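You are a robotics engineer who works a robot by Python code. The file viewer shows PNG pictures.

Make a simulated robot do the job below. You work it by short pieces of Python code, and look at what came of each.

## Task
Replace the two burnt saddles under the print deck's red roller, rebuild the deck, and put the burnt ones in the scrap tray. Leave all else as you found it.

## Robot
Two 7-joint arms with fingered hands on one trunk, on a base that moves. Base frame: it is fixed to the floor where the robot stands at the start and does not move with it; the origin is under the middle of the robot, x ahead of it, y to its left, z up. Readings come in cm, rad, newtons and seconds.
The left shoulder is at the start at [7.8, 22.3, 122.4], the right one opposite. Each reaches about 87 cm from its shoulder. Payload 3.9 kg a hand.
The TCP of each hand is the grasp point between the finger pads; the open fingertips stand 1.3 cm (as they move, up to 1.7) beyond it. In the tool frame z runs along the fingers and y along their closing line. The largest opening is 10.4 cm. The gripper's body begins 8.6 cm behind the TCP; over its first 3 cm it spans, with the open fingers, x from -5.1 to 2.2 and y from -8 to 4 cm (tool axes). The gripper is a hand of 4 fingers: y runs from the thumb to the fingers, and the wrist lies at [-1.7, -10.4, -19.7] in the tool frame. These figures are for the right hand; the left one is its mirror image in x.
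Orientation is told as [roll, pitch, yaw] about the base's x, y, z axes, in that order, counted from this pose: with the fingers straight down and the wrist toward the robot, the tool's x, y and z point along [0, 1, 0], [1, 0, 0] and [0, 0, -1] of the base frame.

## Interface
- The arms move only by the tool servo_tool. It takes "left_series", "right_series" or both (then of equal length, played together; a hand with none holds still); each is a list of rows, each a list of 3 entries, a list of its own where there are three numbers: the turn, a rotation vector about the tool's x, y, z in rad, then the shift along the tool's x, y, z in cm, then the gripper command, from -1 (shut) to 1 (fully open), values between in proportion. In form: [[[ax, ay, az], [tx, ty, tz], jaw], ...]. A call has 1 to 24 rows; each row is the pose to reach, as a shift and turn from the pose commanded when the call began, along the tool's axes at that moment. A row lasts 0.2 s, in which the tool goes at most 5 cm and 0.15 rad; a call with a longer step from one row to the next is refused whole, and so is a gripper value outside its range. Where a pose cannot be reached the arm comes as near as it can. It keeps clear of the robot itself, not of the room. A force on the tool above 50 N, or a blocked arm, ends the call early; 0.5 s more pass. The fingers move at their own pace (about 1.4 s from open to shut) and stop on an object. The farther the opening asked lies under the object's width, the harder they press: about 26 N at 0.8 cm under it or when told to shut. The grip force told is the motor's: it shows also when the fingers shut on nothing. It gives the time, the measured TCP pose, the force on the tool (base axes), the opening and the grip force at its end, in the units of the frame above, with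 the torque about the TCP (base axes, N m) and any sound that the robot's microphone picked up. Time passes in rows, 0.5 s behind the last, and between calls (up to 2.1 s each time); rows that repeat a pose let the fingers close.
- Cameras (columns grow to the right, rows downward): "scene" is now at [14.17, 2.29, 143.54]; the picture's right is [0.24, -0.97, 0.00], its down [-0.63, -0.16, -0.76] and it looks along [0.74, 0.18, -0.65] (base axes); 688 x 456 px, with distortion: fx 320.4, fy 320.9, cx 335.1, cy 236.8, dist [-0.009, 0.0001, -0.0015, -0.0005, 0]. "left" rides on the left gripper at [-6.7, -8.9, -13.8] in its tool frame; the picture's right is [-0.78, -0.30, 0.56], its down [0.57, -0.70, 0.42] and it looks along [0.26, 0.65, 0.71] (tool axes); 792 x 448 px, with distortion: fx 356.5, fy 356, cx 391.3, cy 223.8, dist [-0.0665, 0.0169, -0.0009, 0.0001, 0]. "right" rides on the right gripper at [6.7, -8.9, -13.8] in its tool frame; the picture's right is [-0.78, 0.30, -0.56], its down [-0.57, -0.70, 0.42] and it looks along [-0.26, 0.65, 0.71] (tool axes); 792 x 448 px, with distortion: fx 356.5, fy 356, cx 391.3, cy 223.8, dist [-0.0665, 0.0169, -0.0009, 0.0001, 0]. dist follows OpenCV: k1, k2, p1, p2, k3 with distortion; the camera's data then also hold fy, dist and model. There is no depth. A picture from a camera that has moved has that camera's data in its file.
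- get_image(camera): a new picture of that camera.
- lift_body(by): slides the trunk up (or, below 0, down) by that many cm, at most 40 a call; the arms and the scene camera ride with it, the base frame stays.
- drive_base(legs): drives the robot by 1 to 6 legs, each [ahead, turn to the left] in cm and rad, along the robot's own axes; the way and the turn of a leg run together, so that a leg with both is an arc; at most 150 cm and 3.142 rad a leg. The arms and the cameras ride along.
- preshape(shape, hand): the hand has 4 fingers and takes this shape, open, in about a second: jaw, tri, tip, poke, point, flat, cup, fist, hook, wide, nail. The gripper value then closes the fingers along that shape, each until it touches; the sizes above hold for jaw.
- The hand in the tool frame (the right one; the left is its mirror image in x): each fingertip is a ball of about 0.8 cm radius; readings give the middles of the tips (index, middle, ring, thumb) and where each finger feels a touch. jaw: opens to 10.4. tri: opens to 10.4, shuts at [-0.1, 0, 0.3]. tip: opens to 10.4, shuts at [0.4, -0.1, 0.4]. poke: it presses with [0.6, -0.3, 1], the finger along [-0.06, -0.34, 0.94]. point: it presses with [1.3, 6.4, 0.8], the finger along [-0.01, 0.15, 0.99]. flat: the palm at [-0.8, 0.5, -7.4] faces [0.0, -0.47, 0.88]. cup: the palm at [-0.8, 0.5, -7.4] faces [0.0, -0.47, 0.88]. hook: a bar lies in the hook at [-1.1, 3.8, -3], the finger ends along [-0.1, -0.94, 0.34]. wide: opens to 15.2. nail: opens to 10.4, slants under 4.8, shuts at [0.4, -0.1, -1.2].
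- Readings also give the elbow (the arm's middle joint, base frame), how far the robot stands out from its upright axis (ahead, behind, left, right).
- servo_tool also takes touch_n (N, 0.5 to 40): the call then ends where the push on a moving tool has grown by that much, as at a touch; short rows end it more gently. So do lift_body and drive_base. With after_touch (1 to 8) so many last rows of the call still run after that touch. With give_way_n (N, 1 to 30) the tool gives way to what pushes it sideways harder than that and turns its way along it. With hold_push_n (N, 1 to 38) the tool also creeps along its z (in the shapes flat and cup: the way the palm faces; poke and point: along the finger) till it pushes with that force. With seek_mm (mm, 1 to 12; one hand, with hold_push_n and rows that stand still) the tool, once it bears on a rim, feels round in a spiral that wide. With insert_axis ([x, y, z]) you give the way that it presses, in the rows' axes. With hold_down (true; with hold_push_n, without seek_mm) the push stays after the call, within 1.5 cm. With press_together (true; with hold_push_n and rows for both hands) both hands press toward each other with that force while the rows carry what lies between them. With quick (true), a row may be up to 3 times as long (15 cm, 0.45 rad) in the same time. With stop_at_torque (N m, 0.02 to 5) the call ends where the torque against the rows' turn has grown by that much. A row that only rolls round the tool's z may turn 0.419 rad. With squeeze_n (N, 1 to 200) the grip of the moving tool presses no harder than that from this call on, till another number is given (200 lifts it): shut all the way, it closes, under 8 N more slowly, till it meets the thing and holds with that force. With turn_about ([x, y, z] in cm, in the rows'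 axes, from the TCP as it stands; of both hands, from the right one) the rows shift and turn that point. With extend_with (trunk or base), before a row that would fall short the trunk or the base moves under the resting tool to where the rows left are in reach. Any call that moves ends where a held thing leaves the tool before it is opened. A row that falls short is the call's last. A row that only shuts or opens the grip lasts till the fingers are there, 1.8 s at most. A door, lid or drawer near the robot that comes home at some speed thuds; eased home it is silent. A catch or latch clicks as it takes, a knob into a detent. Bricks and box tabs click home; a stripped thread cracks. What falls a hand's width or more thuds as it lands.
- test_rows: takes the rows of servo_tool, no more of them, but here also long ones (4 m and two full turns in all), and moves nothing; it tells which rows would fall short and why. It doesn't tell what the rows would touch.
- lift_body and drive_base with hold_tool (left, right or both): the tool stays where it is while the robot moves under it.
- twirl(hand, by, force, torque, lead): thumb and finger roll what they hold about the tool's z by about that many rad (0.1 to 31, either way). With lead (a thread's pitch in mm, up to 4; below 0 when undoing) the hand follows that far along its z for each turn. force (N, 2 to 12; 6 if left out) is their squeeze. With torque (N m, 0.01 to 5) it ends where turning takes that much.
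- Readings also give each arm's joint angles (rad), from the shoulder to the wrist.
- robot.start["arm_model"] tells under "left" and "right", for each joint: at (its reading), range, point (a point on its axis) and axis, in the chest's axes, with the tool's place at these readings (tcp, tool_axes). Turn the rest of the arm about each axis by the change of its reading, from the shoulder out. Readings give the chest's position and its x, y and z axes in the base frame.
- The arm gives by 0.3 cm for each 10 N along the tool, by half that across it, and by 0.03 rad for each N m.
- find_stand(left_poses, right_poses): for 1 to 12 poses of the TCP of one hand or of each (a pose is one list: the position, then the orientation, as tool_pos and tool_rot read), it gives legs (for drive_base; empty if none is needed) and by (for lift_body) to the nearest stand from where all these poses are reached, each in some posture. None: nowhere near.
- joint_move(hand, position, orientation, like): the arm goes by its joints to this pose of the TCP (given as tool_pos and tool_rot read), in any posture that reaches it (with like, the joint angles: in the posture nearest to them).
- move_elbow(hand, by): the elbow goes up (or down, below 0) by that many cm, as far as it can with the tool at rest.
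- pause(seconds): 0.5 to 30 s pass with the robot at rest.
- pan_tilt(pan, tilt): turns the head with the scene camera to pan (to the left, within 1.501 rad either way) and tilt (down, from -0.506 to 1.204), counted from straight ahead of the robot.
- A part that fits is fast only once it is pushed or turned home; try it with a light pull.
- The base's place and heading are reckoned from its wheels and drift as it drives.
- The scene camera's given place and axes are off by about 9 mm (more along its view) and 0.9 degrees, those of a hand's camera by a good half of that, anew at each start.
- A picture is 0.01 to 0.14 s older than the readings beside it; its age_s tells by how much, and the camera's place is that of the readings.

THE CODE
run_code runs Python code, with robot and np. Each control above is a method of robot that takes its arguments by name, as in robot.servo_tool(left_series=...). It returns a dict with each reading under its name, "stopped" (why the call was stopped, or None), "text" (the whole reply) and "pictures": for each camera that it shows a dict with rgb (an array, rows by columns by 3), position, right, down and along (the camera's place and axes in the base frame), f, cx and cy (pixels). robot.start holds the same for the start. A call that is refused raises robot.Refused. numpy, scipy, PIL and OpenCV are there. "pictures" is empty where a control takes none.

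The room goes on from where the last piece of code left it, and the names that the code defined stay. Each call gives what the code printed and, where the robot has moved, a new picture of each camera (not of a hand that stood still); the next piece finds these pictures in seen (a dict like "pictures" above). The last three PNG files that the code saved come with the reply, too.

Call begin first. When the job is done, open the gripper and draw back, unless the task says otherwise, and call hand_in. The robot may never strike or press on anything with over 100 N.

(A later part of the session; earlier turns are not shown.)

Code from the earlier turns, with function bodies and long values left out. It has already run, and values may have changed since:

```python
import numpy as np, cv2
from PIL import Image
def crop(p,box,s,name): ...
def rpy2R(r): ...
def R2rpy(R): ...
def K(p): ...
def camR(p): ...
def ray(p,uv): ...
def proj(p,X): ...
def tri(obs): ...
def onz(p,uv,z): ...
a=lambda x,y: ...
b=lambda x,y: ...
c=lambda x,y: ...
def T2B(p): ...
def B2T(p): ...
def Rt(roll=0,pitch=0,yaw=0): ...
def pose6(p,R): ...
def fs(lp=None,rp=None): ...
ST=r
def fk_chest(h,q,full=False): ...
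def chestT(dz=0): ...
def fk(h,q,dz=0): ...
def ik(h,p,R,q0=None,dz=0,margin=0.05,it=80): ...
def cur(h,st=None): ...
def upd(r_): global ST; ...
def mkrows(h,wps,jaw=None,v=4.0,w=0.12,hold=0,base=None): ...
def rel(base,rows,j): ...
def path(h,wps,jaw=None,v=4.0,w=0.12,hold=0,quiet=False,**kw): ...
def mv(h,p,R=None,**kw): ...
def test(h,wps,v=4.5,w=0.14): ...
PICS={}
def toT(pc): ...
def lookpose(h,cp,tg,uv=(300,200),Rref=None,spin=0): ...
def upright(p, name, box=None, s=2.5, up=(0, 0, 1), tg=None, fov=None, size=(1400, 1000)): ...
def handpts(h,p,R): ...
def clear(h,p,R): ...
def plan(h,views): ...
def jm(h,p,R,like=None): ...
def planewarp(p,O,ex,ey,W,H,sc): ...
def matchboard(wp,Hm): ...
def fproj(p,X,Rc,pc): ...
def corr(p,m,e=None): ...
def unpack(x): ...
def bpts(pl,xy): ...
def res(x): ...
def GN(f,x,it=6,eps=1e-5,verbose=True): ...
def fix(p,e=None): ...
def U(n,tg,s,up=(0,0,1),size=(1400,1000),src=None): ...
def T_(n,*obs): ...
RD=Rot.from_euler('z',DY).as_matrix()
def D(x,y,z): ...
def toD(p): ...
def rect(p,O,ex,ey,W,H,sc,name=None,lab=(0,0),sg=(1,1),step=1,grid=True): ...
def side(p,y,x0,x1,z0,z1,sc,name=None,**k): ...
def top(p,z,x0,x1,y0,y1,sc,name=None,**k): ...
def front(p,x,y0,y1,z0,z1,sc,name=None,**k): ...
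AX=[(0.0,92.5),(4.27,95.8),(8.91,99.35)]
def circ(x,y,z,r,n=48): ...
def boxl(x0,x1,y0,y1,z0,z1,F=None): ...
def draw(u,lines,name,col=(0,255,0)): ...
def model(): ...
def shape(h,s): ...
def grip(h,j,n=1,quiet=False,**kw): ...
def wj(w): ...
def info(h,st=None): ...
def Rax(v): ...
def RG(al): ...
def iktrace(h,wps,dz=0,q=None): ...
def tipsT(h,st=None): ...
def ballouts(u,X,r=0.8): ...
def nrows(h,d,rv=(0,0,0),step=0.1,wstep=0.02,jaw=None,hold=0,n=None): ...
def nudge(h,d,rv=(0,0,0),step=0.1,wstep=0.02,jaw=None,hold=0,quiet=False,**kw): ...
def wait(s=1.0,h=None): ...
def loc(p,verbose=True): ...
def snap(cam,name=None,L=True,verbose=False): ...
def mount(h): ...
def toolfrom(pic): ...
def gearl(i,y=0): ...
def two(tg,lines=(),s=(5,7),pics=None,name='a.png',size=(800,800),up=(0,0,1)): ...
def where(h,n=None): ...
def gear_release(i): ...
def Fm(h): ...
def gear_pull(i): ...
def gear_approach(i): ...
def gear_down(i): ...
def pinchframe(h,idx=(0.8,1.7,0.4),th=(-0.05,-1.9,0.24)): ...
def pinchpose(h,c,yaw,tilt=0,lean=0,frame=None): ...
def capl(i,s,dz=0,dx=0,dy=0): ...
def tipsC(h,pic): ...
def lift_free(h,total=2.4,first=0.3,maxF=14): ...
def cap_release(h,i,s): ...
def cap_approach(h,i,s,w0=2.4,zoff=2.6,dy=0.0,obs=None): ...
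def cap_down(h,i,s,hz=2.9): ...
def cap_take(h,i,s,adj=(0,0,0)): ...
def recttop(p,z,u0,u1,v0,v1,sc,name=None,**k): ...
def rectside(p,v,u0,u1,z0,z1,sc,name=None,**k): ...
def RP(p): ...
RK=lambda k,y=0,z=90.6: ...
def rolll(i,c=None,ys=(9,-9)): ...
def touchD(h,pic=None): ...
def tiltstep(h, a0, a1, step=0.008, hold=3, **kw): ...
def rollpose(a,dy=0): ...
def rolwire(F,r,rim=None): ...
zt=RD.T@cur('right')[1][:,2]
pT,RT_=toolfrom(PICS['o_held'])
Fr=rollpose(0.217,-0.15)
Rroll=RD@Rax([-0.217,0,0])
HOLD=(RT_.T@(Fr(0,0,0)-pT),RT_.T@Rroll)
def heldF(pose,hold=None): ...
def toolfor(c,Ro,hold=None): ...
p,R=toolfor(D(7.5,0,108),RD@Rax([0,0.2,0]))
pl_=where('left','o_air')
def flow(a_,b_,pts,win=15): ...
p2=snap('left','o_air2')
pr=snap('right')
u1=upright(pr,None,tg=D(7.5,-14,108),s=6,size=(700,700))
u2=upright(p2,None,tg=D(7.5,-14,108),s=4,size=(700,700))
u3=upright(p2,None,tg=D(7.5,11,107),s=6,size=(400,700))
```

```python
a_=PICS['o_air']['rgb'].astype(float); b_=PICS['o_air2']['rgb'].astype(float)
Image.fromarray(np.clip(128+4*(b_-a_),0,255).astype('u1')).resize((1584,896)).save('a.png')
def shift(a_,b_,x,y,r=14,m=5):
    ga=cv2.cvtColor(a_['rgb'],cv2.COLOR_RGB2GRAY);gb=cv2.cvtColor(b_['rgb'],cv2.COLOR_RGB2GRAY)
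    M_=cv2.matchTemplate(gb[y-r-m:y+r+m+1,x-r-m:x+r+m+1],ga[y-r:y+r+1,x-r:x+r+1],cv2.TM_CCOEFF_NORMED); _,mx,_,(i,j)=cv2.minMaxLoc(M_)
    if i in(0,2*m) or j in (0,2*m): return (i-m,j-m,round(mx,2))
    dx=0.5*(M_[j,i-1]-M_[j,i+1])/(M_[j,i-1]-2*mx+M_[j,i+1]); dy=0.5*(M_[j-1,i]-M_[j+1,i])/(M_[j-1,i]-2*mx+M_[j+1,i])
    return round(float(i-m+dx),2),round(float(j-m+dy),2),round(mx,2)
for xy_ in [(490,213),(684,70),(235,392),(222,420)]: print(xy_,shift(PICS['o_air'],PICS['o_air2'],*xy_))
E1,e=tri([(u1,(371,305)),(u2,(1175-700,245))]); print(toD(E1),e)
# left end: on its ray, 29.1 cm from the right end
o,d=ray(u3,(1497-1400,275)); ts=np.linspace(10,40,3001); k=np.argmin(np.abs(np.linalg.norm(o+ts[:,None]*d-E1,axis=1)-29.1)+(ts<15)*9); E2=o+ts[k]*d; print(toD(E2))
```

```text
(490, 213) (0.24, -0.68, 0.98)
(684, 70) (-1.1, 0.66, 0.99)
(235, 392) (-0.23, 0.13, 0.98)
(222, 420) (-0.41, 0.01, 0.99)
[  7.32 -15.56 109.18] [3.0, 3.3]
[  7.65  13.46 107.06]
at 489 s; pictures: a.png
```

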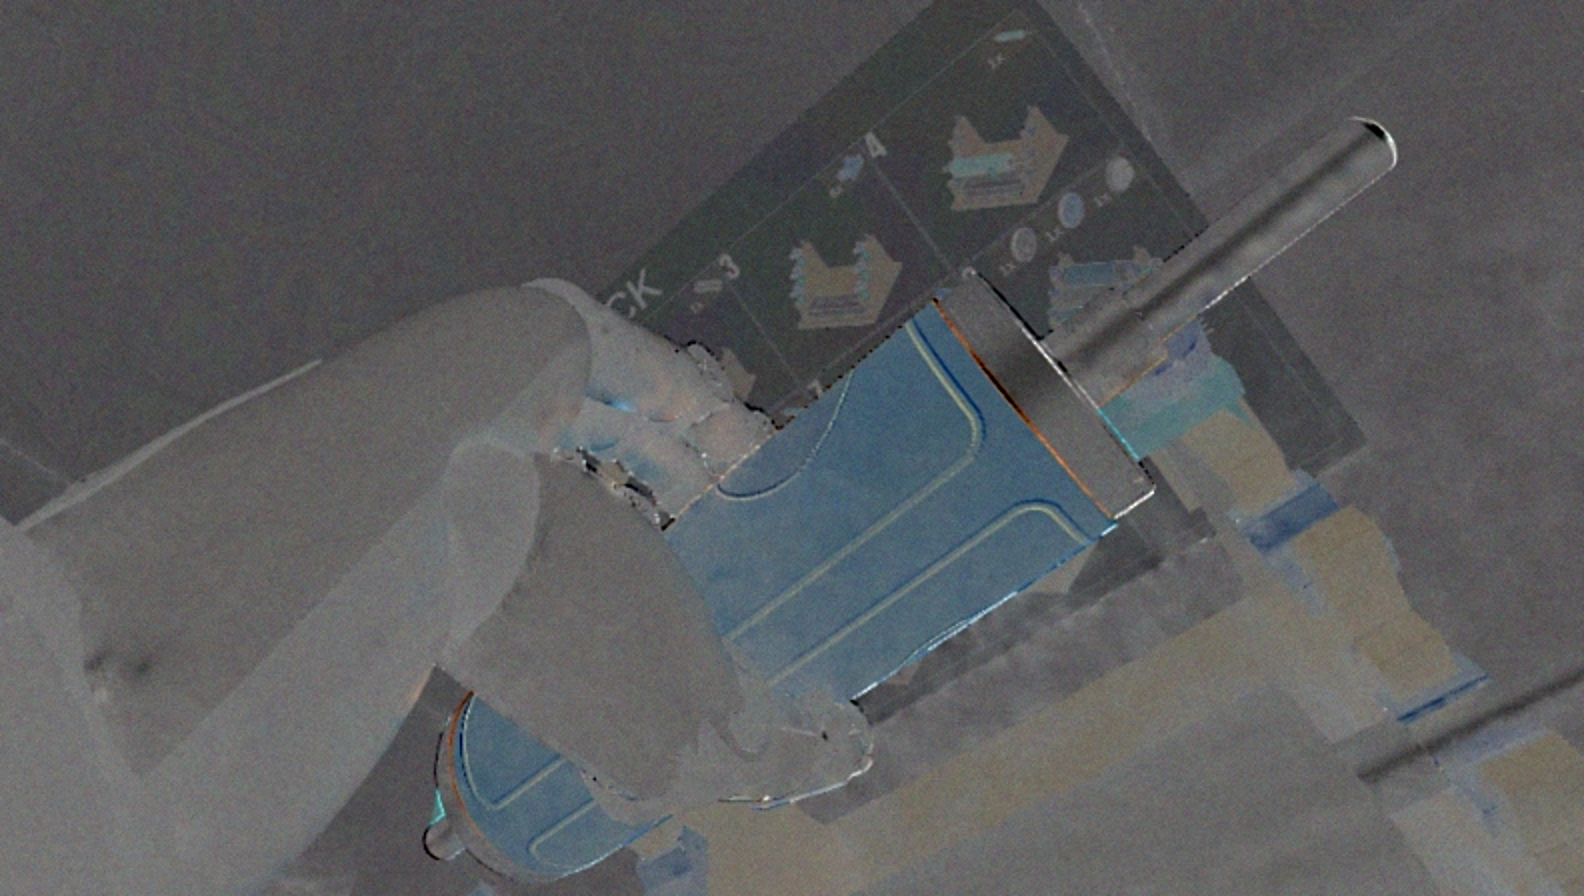

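```python
def sethold(pic,ER,EL):
    global HOLD
    pT,RT_=toolfrom(pic); y=(EL-ER)/np.linalg.norm(EL-ER); x=np.cross(y,[0,0,1]); x/=np.linalg.norm(x); z=np.cross(x,y)
    HOLD=(RT_.T@(ER+15.7*y-pT),RT_.T@np.array([x,y,z]).T)
sethold(p2,E1,E2); print(HOLD[0])
RKR=Rax([0,0,0.005])
W=[toolfor(D(7,0,108),RD),toolfor(RK(2,0,107),RKR@Rax([0,0.1,0])),toolfor(RK(2,0,94),RKR@Rax([0,0.1,0]))]
print(R2rpy(W[-1][1])); test('left',W)
r_=path('left',W,v=2.2,w=0.04,hold=1); print(ST['left_fingertips'],B2T(ST['left_elbow']))
pl_=where('left','o_rack'); ps=snap('scene')
def rackwire(k):
    L=[]
    for y in(11.22,12.78,-11.22,-12.78):
        L.append(np.array([RK(k,y,z)+[dx,0,0] for dx,z in((-2.2,90.95),(-1.2,90.95),(0,89.75),(1.2,90.95),(2.2,90.95))]))
    return L
two(RK(2,-2,93),rolwire(heldF(toolfrom(pl_)),2.95,2.85)+rackwire(2),s=(1.5,5),pics=(pl_,ps),size=(900,700))
```

```text
[ 0.62 -0.36 -0.42]
[ 0.08 -0.28 -0.01]
every row is in reach
left fingertips at the last pose, as now bent (base frame): [[69.0, 45.6, 93.8], [68.4, 47.6, 94.0], [67.8, 49.5, 94.5], [62.5, 44.8, 92.2]]
[left t=495.8] T=[75.92 25.45 93.58] D=[ 6.1  35.96 93.58] rpy=[0.074, -0.28, -0.011] F=[  1.    0.  -12.9] M=[-0.11 -0.04  0.02] w=4.36 gf=26.2 stop=None
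[[-0.95, 3.04, 0.33], [1.11, 3.11, 0.43], [3.25, 3.27, -0.06], [-0.09, -3.36, 0.28]] [ 32.28  46.19 112.62]
   cam D=[ 5.95 35.93 93.53] rpy=[0.075, -0.278, -0.011]
at 496 s; pictures: scene, left, a.png
```

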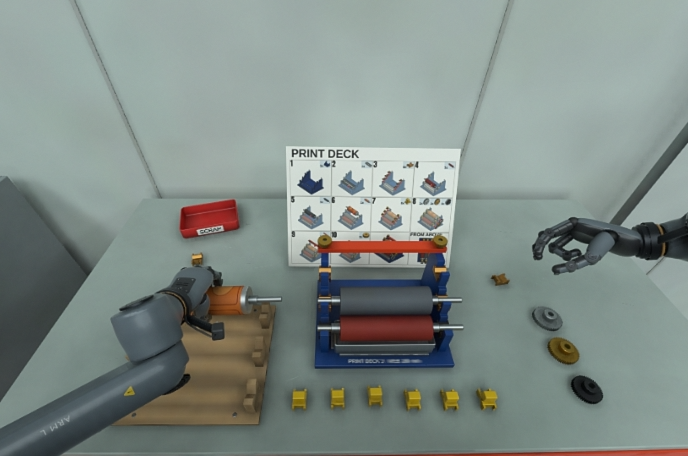

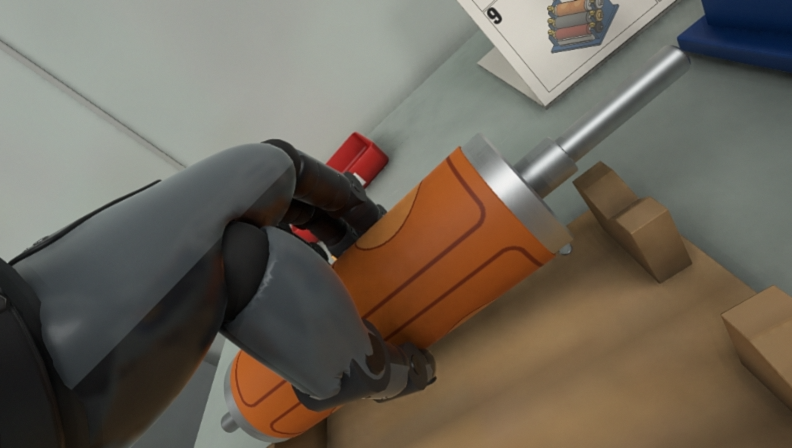

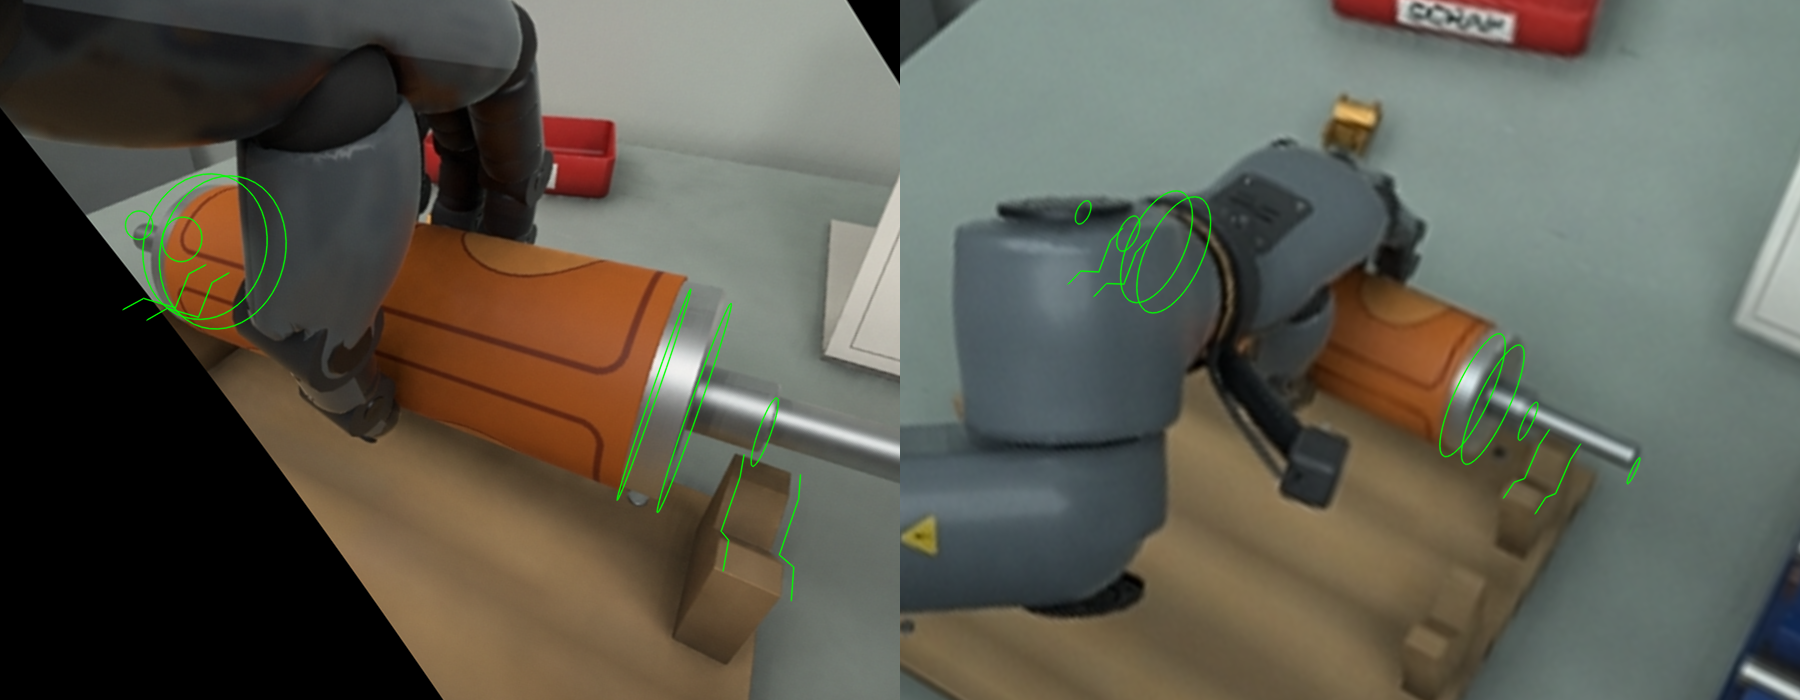

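```python
nudge('left',(-0.1,0.42,-1.6),rv=(0.05,0,0),step=0.35,touch_n=5,hold=2); f0=Fm('left')
def setdown(h,maxd=3.0,step=0.3,goal=-1.5):
    d=0
    while d<maxd:
        nudge(h,(0,0,-step),step=0.1,hold=2); d+=step; f=Fm(h)
        if f[2]>goal: return True
    return False
print(setdown('left'))
pl_=where('left','o_rack2'); ps=snap('scene')
FR=lambda k:(lambda x,y,z: RK(k,y)+np.array([x,0,z]))
two(RK(2,-6,91),rolwire(FR(2),2.95,2.85)+rackwire(2),s=(1.8,6),pics=(pl_,ps),size=(900,700))
```

```text
[left t=497.7] T=[75.68 25.91 91.82] D=[ 5.86 36.43 91.82] rpy=[0.125, -0.276, -0.026] F=[ -0.8  -0.3 -12.6] Fm=[ -0.15   0.23 -12.27] M=[-0.07 -0.03 -0.01] w=4.34 gf=25.8 stop=None
[left t=499.2] T=[75.63 25.93 91.49] D=[ 5.81 36.44 91.49] rpy=[0.125, -0.276, -0.026] F=[  0.1   0.9 -13.4] Fm=[  0.01  -0.12 -12.03] M=[-0.07 -0.02 -0.02] w=4.32 gf=26.1 stop=None
[left t=500.7] T=[75.74 25.78 91.37] D=[ 5.91 36.3  91.37] rpy=[0.125, -0.276, -0.026] F=[ -0.2  -0.4 -12.3] Fm=[ -0.13   0.14 -11.74] M=[-0.07 -0.04 -0.03] w=4.31 gf=25.7 stop=None
[left t=502.2] T=[75.69 26.07 91.08] D=[ 5.87 36.58 91.08] rpy=[0.125, -0.276, -0.026] F=[  0.1  -0.1 -12.3] Fm=[ -0.     0.02 -12.54] M=[-0.09  0.01  0.  ] w=4.3 gf=26.5 stop=None
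[left t=503.7] T=[75.73 25.99 90.6 ] D=[ 5.91 36.5  90.6 ] rpy=[0.125, -0.276, -0.026] F=[ -0.4   0.2 -12.3] Fm=[ -0.11   0.04 -12.25] M=[-0.07 -0.06  0.  ] w=4.32 gf=26.6 stop=None
[left t=505.2] T=[75.61 25.92 90.42] D=[ 5.79 36.43 90.42] rpy=[0.127, -0.276, -0.026] F=[  0.3   0.4 -11.7] Fm=[ -0.02  -0.08 -11.9 ] M=[-0.   -0.01  0.04] w=4.32 gf=25.8 stop=None
[left t=506.7] T=[75.79 25.97 90.3 ] D=[ 5.97 36.48 90.3 ] rpy=[0.127, -0.276, -0.024] F=[ 1.1  0.6 -9.2] Fm=[-0.2   0.63 -9.74] M=[-0.01 -0.02  0.04] w=4.32 gf=26.2 stop=None
[left t=508.2] T=[75.68 26.02 90.12] D=[ 5.86 36.53 90.12] rpy=[0.129, -0.278, -0.024] F=[ 2.   1.6 -4.6] Fm=[ 2.43  1.17 -4.16] M=[0.03 0.   0.06] w=4.35 gf=26.4 stop=None
[left t=509.7] T=[75.68 26.01 90.08] D=[ 5.86 36.52 90.08] rpy=[0.129, -0.278, -0.024] F=[0.6 0.9 3.9] Fm=[1.32 1.34 2.69] M=[-0.    0.03  0.14] w=4.35 gf=26.0 stop=None
True
   cam D=[ 6.01 36.33 90.2 ] rpy=[0.129, -0.279, -0.024]
at 510 s; pictures: scene, left, a.png
```

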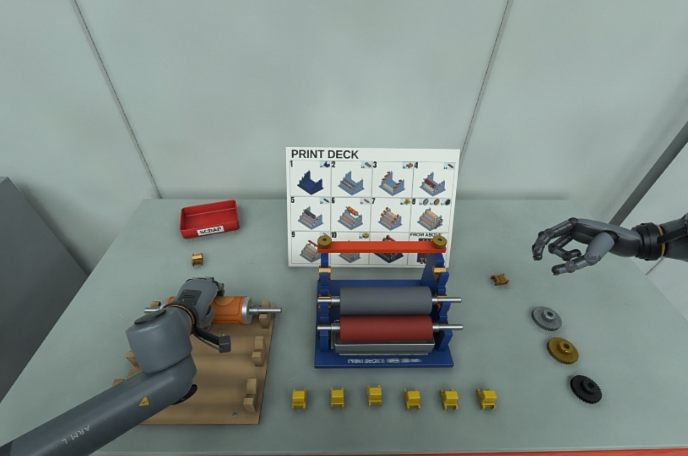

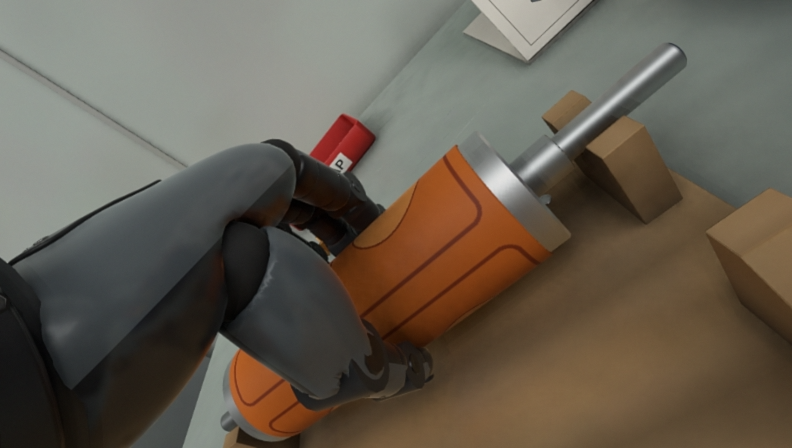

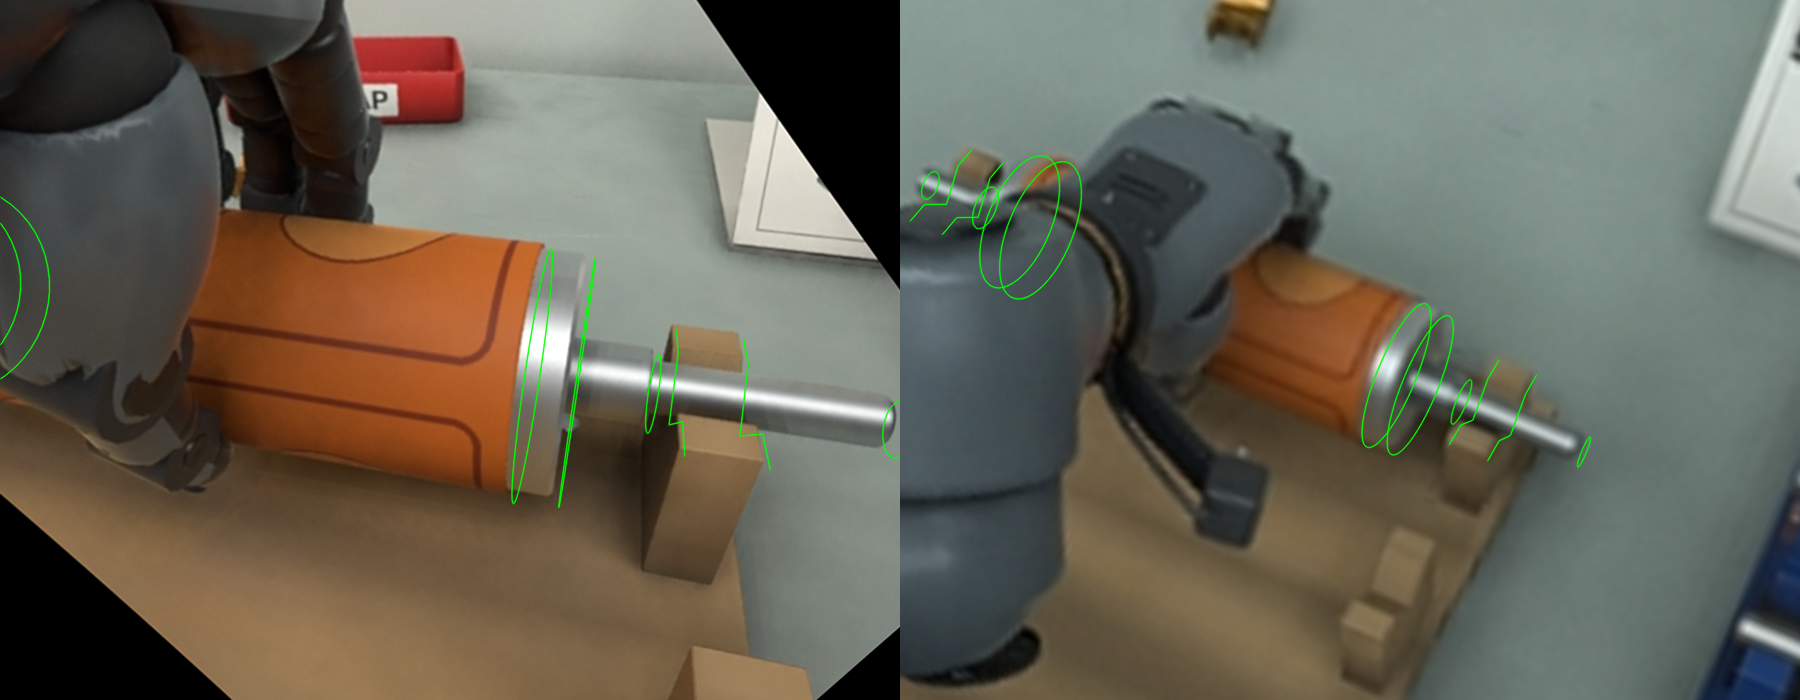

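```python
nudge('left',(0,0,0.08),quiet=True)
grip('left',wj(6.9),n=2,quiet=True); zt=RD.T@cur('left')[1][:,2]
nudge('left',-zt*5,step=0.6,touch_n=5); snap('left','o_lies')
def rollgrip(c,Rb,pitch,r,delta=0.14):
    R=Rb@Rt(0,pitch,0); return np.array(c,float)+R[:,2]*((r+0.6)*np.sin(delta)-0.33),R
pG,RGp=rollgrip(D(4.27,0,95.8),RD,0.24,2.8)
W=[(RK(2,-3,110),RD@Rt(0,0,0)),(pG+[0,0,14],RGp),(pG-RGp[:,2]*4,RGp)]
test('left',W); path('left',W,v=3,hold=2,jaw=wj(6.3)); print(B2T(ST['left_elbow']),ST['left_joint angles'])
pl_=where('left'); pr=snap('right'); X=tipsC('left',pl_); print(toD(X))
FD=lambda i:(lambda x,y,z: D(AX[i][0]+x,y,AX[i][1]+z))
two(D(4.3,-3,97),lambda u:rolwire(FD(1),2.8)+ballouts(u,X),s=(4,1.8),size=(900,700))
```

```text
[left t=515.7] T=[74.22 25.39 94.31] D=[ 4.39 35.91 94.31] rpy=[0.128, -0.274, -0.024] F=[ 0.7 -0.  -0.2] M=[ 0.01 -0.03  0.  ] w=7.14 gf=0.1 stop=None
every row is in reach
left fingertips at the last pose, as now bent (base frame): [[79.6, 10.8, 98.3], [79.0, 12.9, 98.3], [78.4, 15.0, 98.7], [71.3, 9.5, 100.4]]
[left t=520.5] T=[ 75.24 -10.73  99.6 ] D=[ 5.11 -0.22 99.6 ] rpy=[0.001, 0.237, 0.012] F=[ 0.  -0.6 -0.7] Fm=[ 0.05 -0.32 -0.4 ] M=[ 0.   -0.03  0.02] w=6.38 gf=0.0 stop=None
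[ 56.35  22.96 115.7 ] [1.021, 0.283, -1.108, 1.634, 0.642, -1.639, 1.377]
   cam* D=[ 5.25 -0.08 99.67] rpy=[0.001, 0.238, 0.011]
[[  8.96  -1.01  98.35]
 [  8.91   1.01  98.31]
 [  9.16   3.31  98.83]
 [  1.33  -0.14 100.3 ]]
at 521 s; pictures: scene, left, a.png
```

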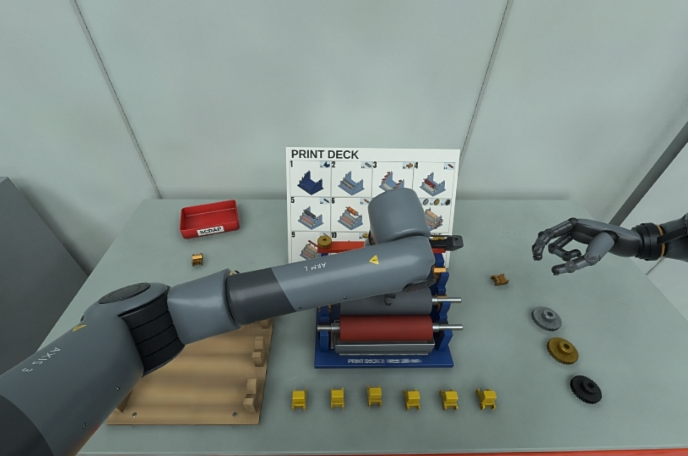

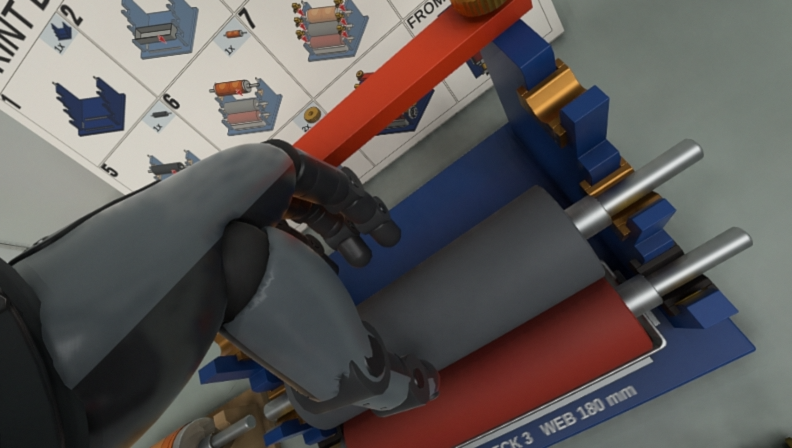

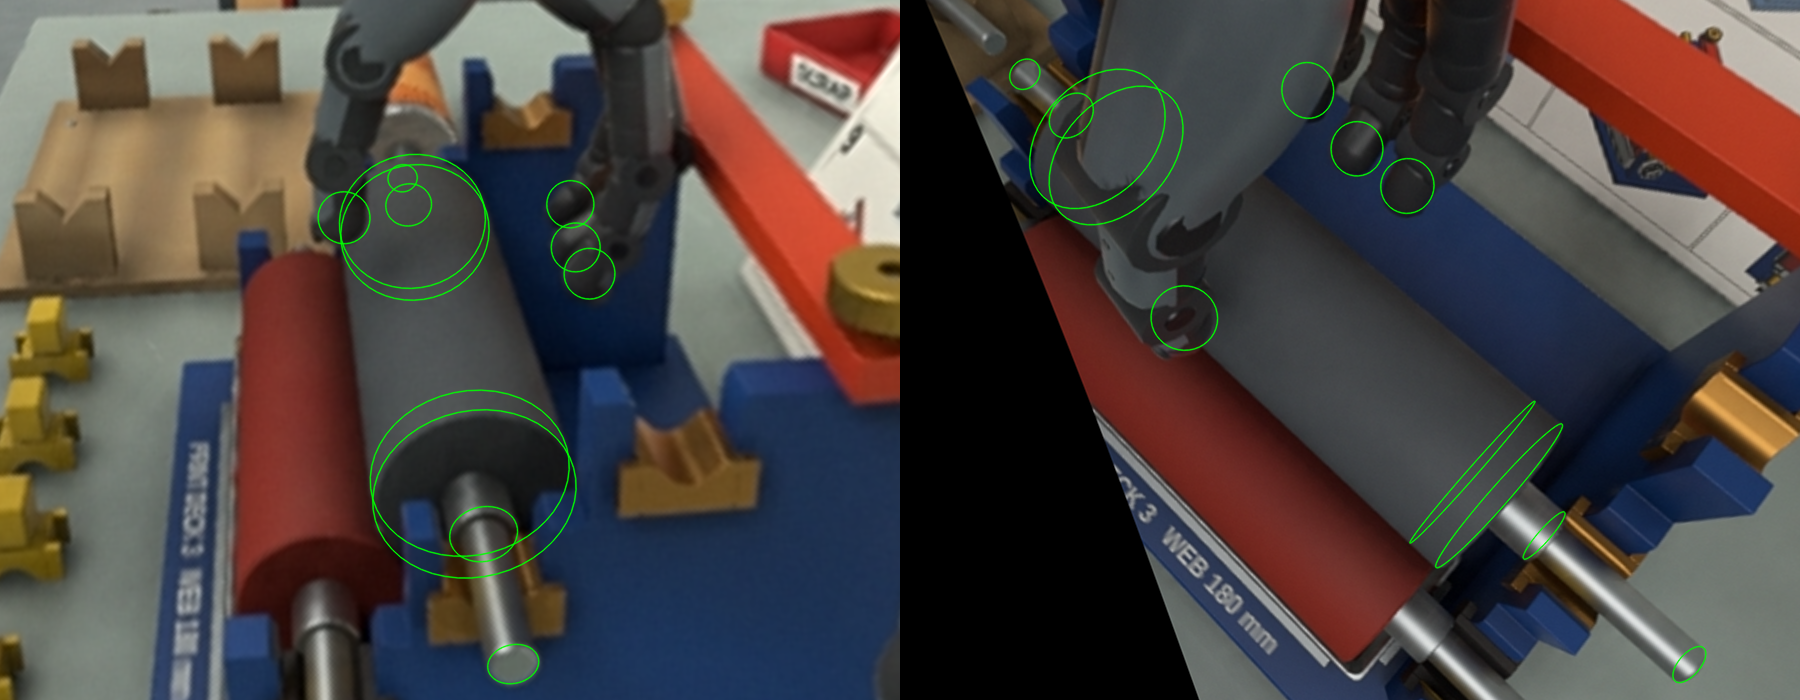

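```python
RR=[2.45,2.7,2.95]
e=RD.T@(pG-toolfrom(pl_)[0]); zt=RD.T@RGp[:,2]; print(e)
nudge('left',e-zt*1.2,step=0.35,touch_n=3,quiet=True)
nudge('left',zt*1.2,step=0.1,touch_n=3,hold=2); touchD('left')
grip('left',-1,n=7,squeeze_n=200)
pl_=where('left','y_grip'); touchD('left',pl_)
sethold(pl_,D(4.27,-15.75,95.8),D(4.27,13.35,95.8)); print(HOLD[0]); H_GRAY=HOLD
for k in range(4):
    nudge('left',(0,0,0.35),step=0.1,hold=2)
nudge('left',(0,0,2.6),step=0.3,hold=3,touch_n=6); print(ST['left_fingertips'])
pl_=where('left','y_air'); pr=snap('right')
two(D(4.3,-3,99),rolwire(heldF(toolfrom(pl_)),2.7),s=(4,1.6),size=(900,700))
```

```text
[-1.01  0.08 -4.01]
[left t=525.9] T=[ 74.38 -10.47  95.64] D=[ 4.25  0.05 95.64] rpy=[0.001, 0.235, 0.012] F=[0.4 0.1 0.6] Fm=[0.47 0.21 0.04] M=[ 0.   -0.03  0.  ] w=6.38 gf=0.1 stop=None
touch []
[left t=527.9] T=[ 74.41 -10.5   95.6 ] D=[ 4.28  0.02 95.6 ] rpy=[0.001, 0.235, 0.012] F=[0.1 0.3 0. ] Fm=[ 0.44 -0.04  0.03] M=[-0.01 -0.03  0.  ] w=4.45 gf=25.8 stop=None
   tips [[-1.05, 3.26, 0.38], [1.03, 3.16, 0.43], [3.25, 3.29, -0.05], [-0.02, -3.3, 0.28]]
   cam* D=[ 4.34 -0.03 95.67] rpy=[0.0, 0.238, 0.011]
touch [[6.86, -1.0, 94.64], [6.87, 1.08, 94.69], [7.02, 3.23, 95.14], [1.56, -0.05, 96.07]]
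[-0.02 -0.09 -0.11]
[left t=529.2] T=[ 74.42 -10.5   95.63] D=[ 4.29  0.02 95.63] rpy=[0.001, 0.237, 0.012] F=[-0.5  0.2 -5.1] Fm=[-0.72  0.36 -5.35] M=[-0.03 -0.03 -0.02] w=4.4 gf=25.8 stop=None
[left t=530.5] T=[ 74.42 -10.64  95.72] D=[ 4.29 -0.12 95.72] rpy=[0.001, 0.24, 0.009] F=[  0.4  -0.7 -13.6] Fm=[ -0.73   0.45 -13.2 ] M=[-0.03  0.03 -0.03] w=4.37 gf=25.5 stop=None
[left t=531.8] T=[ 74.53 -10.58  96.14] D=[ 4.4  -0.06 96.14] rpy=[0.001, 0.24, 0.011] F=[ -0.3   0.7 -15.6] Fm=[  0.15   0.44 -15.82] M=[-0.    0.02 -0.01] w=4.37 gf=26.6 stop=None
[left t=533.9] T=[ 74.29 -10.53  97.02] D=[ 4.16 -0.01 97.02] rpy=[0.001, 0.24, 0.011] F=[ -0.5  -0.9 -16.4] Fm=[ -0.02  -0.25 -15.92] M=[0.04 0.03 0.01] w=4.4 gf=26.4 stop=None
[left t=536.4] T=[ 74.41 -10.5   99.66] D=[ 4.28  0.02 99.66] rpy=[0.003, 0.24, 0.011] F=[ -0.5   0.  -16.6] Fm=[ -0.2    0.3  -15.19] M=[ 0.03 -0.01 -0.01] w=4.4 gf=26.2 stop=None
[[-1.05, 3.26, 0.38], [1.12, 3.3, 0.38], [3.25, 3.29, -0.05], [-0.09, -3.32, 0.33]]
   cam* D=[ 4.28  0.05 99.67] rpy=[0.002, 0.24, 0.012]
at 536 s; pictures: scene, left, a.png
```

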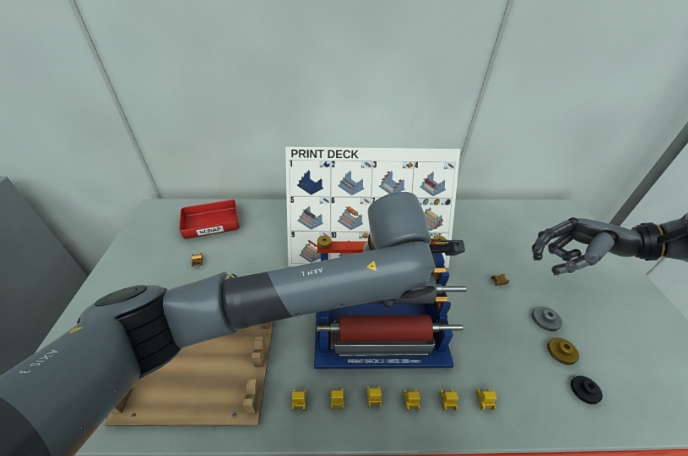

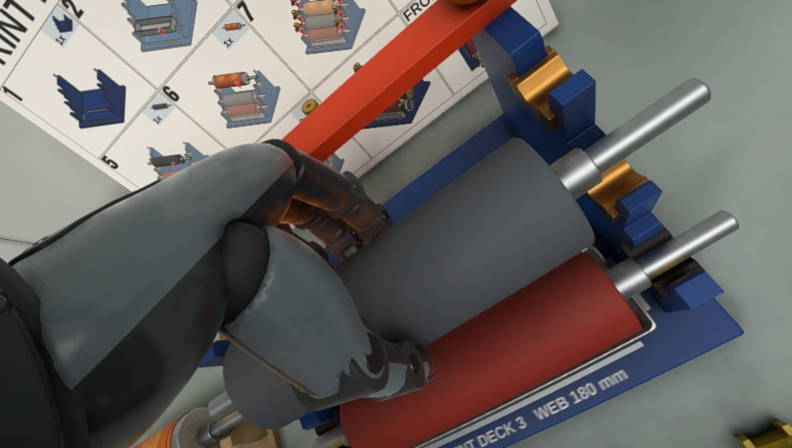

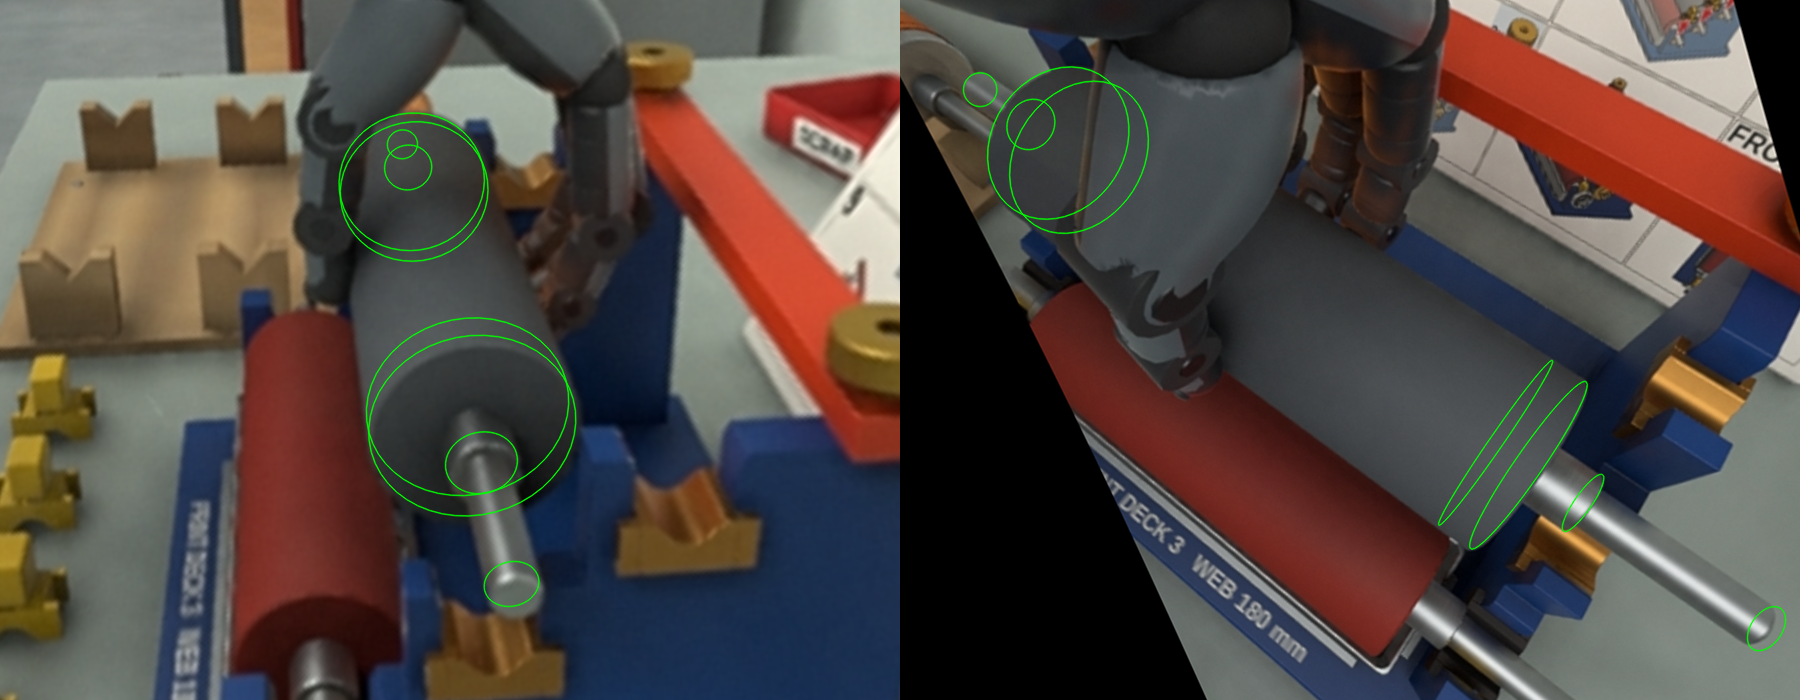

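```python
wait(3,'left'); p2=snap('left','y_air2'); pr2=snap('right')
for xy_ in [(697,90),(578,170),(535,145),(590,235),(232,375),(222,405)]: print(xy_,shift(PICS['y_air'],p2,*xy_,r=10))
print(ST['left_fingertips']); 
uv=proj(pr,[D(4.3,-15.75,99.5),D(4.3,-9,101.5)]).round().astype(int); print(uv)
for x,y in uv: print(shift(pr,pr2,int(x),int(y),r=9))
```

```text
[left t=539.4] T=[ 74.4  -10.5   99.65] D=[ 4.27  0.03 99.65] rpy=[0.001, 0.24, 0.011] F=[ -0.4  -0.2 -15.8] Fm=[ -0.15   0.06 -15.71] M=[0.04 0.05 0.01] w=4.41 gf=25.8 stop=None
(697, 90) (5, 4, 1.0)
(578, 170) (0.86, 3.89, 1.0)
(535, 145) (-0.28, 2.26, 0.99)
(590, 235) (-0.23, 3.01, 0.96)
(232, 375) (-0.64, -0.36, 0.96)
(222, 405) (-1.64, -2.96, 0.83)
[[-1.05, 3.26, 0.38], [1.12, 3.3, 0.38], [3.18, 3.34, 0.09], [0.15, -3.32, 0.32]]
[[291 293]
 [243 255]]
(-3.06, 1.53, 0.93)
(-1.39, -0.25, 0.99)
at 539 s; pictures: scene
```

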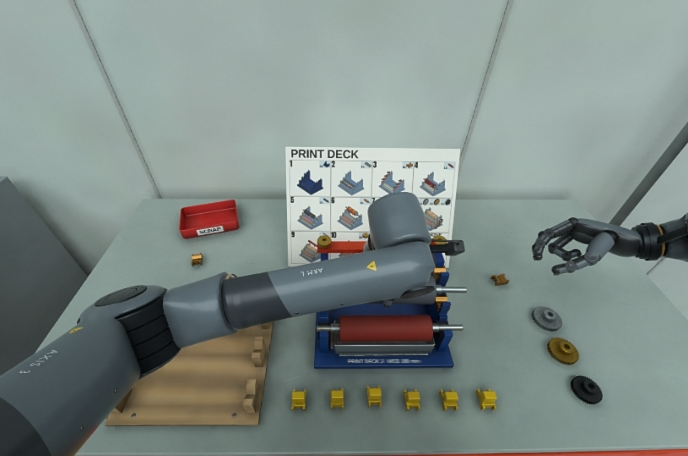

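```python
wait(3,'left'); p3=snap('left','y_air3'); pr3=snap('right')
for xy_ in [(700,94),(578,174),(535,147),(590,238),(232,375),(220,402)]: print(xy_,shift(p2,p3,*xy_,r=10,m=9))
print(ST['left_fingertips']); touchD('left')
for x,y in uv: print(shift(pr2,pr3,int(x),int(y),r=9))
two(D(4.3,-3,99),rolwire(heldF(toolfrom(p3)),2.7),s=(4,1.6),size=(900,700),pics=(pr3,p3))
```

```text
[left t=542.4] T=[ 74.39 -10.51  99.65] D=[ 4.26  0.02 99.65] rpy=[0.001, 0.24, 0.011] F=[  0.5   0.7 -16.3] Fm=[  0.1    0.13 -15.64] M=[ 0.05 -0.    0.01] w=4.44 gf=25.8 stop=None
(700, 94) (-2.46, -3.01, 0.99)
(578, 174) (-1.13, -2.11, 1.0)
(535, 147) (0.28, -1.26, 0.99)
(590, 238) (-1.02, -4.67, 0.98)
(232, 375) (0.04, -0.82, 0.96)
(220, 402) (1.24, 1.5, 0.92)
[[-1.05, 3.26, 0.38], [1.12, 3.3, 0.38], [3.18, 3.34, 0.09], [0.15, -3.32, 0.32]]
touch [[6.89, -0.96, 98.58], [6.85, 1.12, 98.61], [6.99, 3.24, 98.97], [1.66, 0.12, 100.06]]
(1.81, -0.94, 0.96)
(1.93, -0.96, 0.99)
at 542 s; pictures: scene, a.png
```

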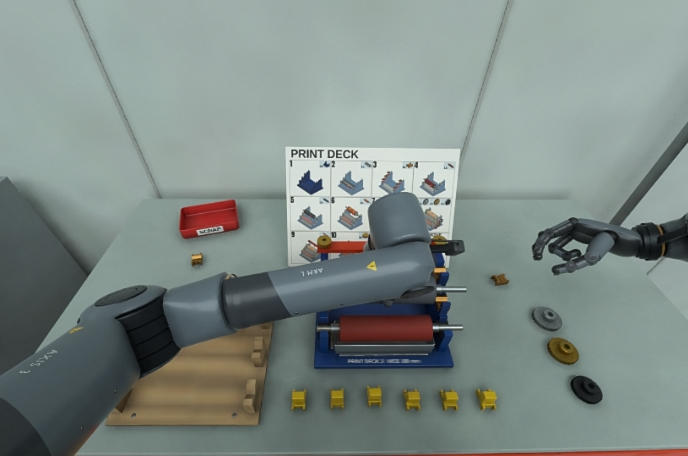

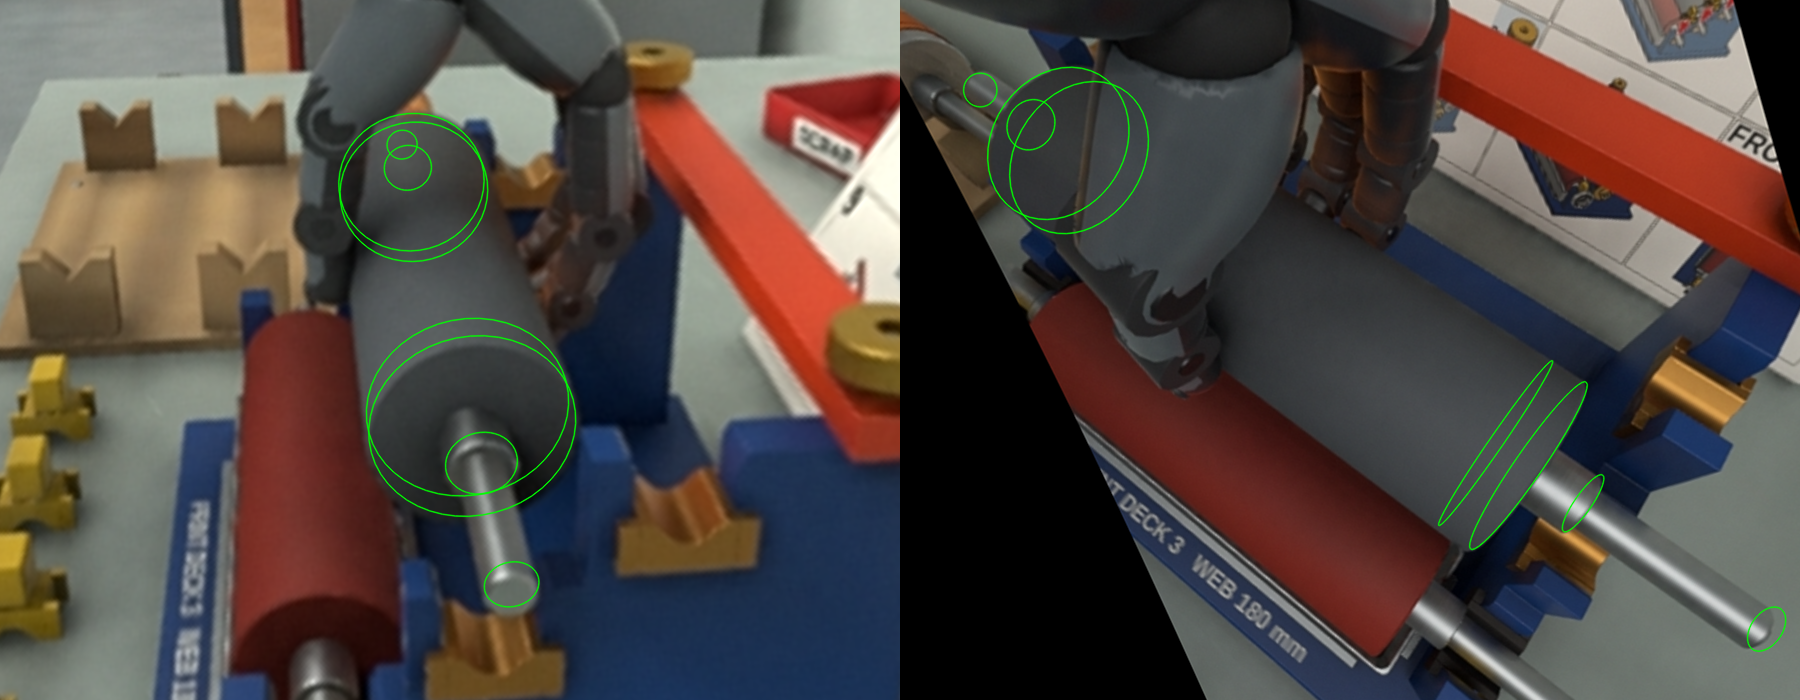

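```python
HOLD=(HOLD[0]+np.array([0,0,0.2]),HOLD[1])
RK=lambda k,y=0,z=90.6: np.array([[58.35,66.88,75.35][k]-0.005*y,26.45+y,z])
Rq=RKR@Rax([0,-0.54,0])
W=[toolfor(D(3,0,104),RD),toolfor(D(1,14,104),RD@Rax([0,-0.2,0])),toolfor(RK(1,0,103),Rq),toolfor(RK(1,0,93.5),Rq)]
print(R2rpy(W[-1][1])); test('left',W)
r_=path('left',W,v=2.0,w=0.04,hold=2); print(ST['left_fingertips'],B2T(ST['left_elbow']))
pl_=where('left'); ps=snap('scene')
two(RK(1,-5,92),rolwire(heldF(toolfrom(pl_)),2.7)+rackwire(1),s=(1.5,5),pics=(pl_,ps),size=(900,700))
```

```text
[-0.   -0.3   0.01]
left hand would fall short: row 3 (row 3: the arm would meet the robot's body; short by 2.9 cm and 0.035 rad; another posture of the arm reaches the last pose; with extend_with the robot looks for a place from which the rows are in reach)
left fingertips at the last pose, as now bent (base frame): [[60.5, 43.9, 94.0], [60.0, 46.0, 94.1], [59.4, 48.0, 94.4], [54.2, 43.2, 92.2]]
   >> left hand out of reach, approached as far as the arm can: row 7 (row 7: the arm would meet the robot's body; short by 1.1 cm and 0.017 rad)
[left t=547.9] T=[ 67.31  23.71 103.32] D=[ -2.52  34.29 103.32] rpy=[0.003, -0.254, 0.011] F=[ -0.   -0.4 -14.2] M=[ 0.04  0.01 -0.01] w=4.32 gf=25.2 stop=None
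[[-1.05, 3.26, 0.38], [1.14, 3.17, 0.42], [3.2, 3.32, 0.03], [0.15, -3.32, 0.32]] [ 23.91  17.85 100.6 ]
   cam* D=[ -2.44  34.23 103.2 ] rpy=[0.003, -0.255, 0.01]
at 548 s; pictures: scene, left, a.png
```

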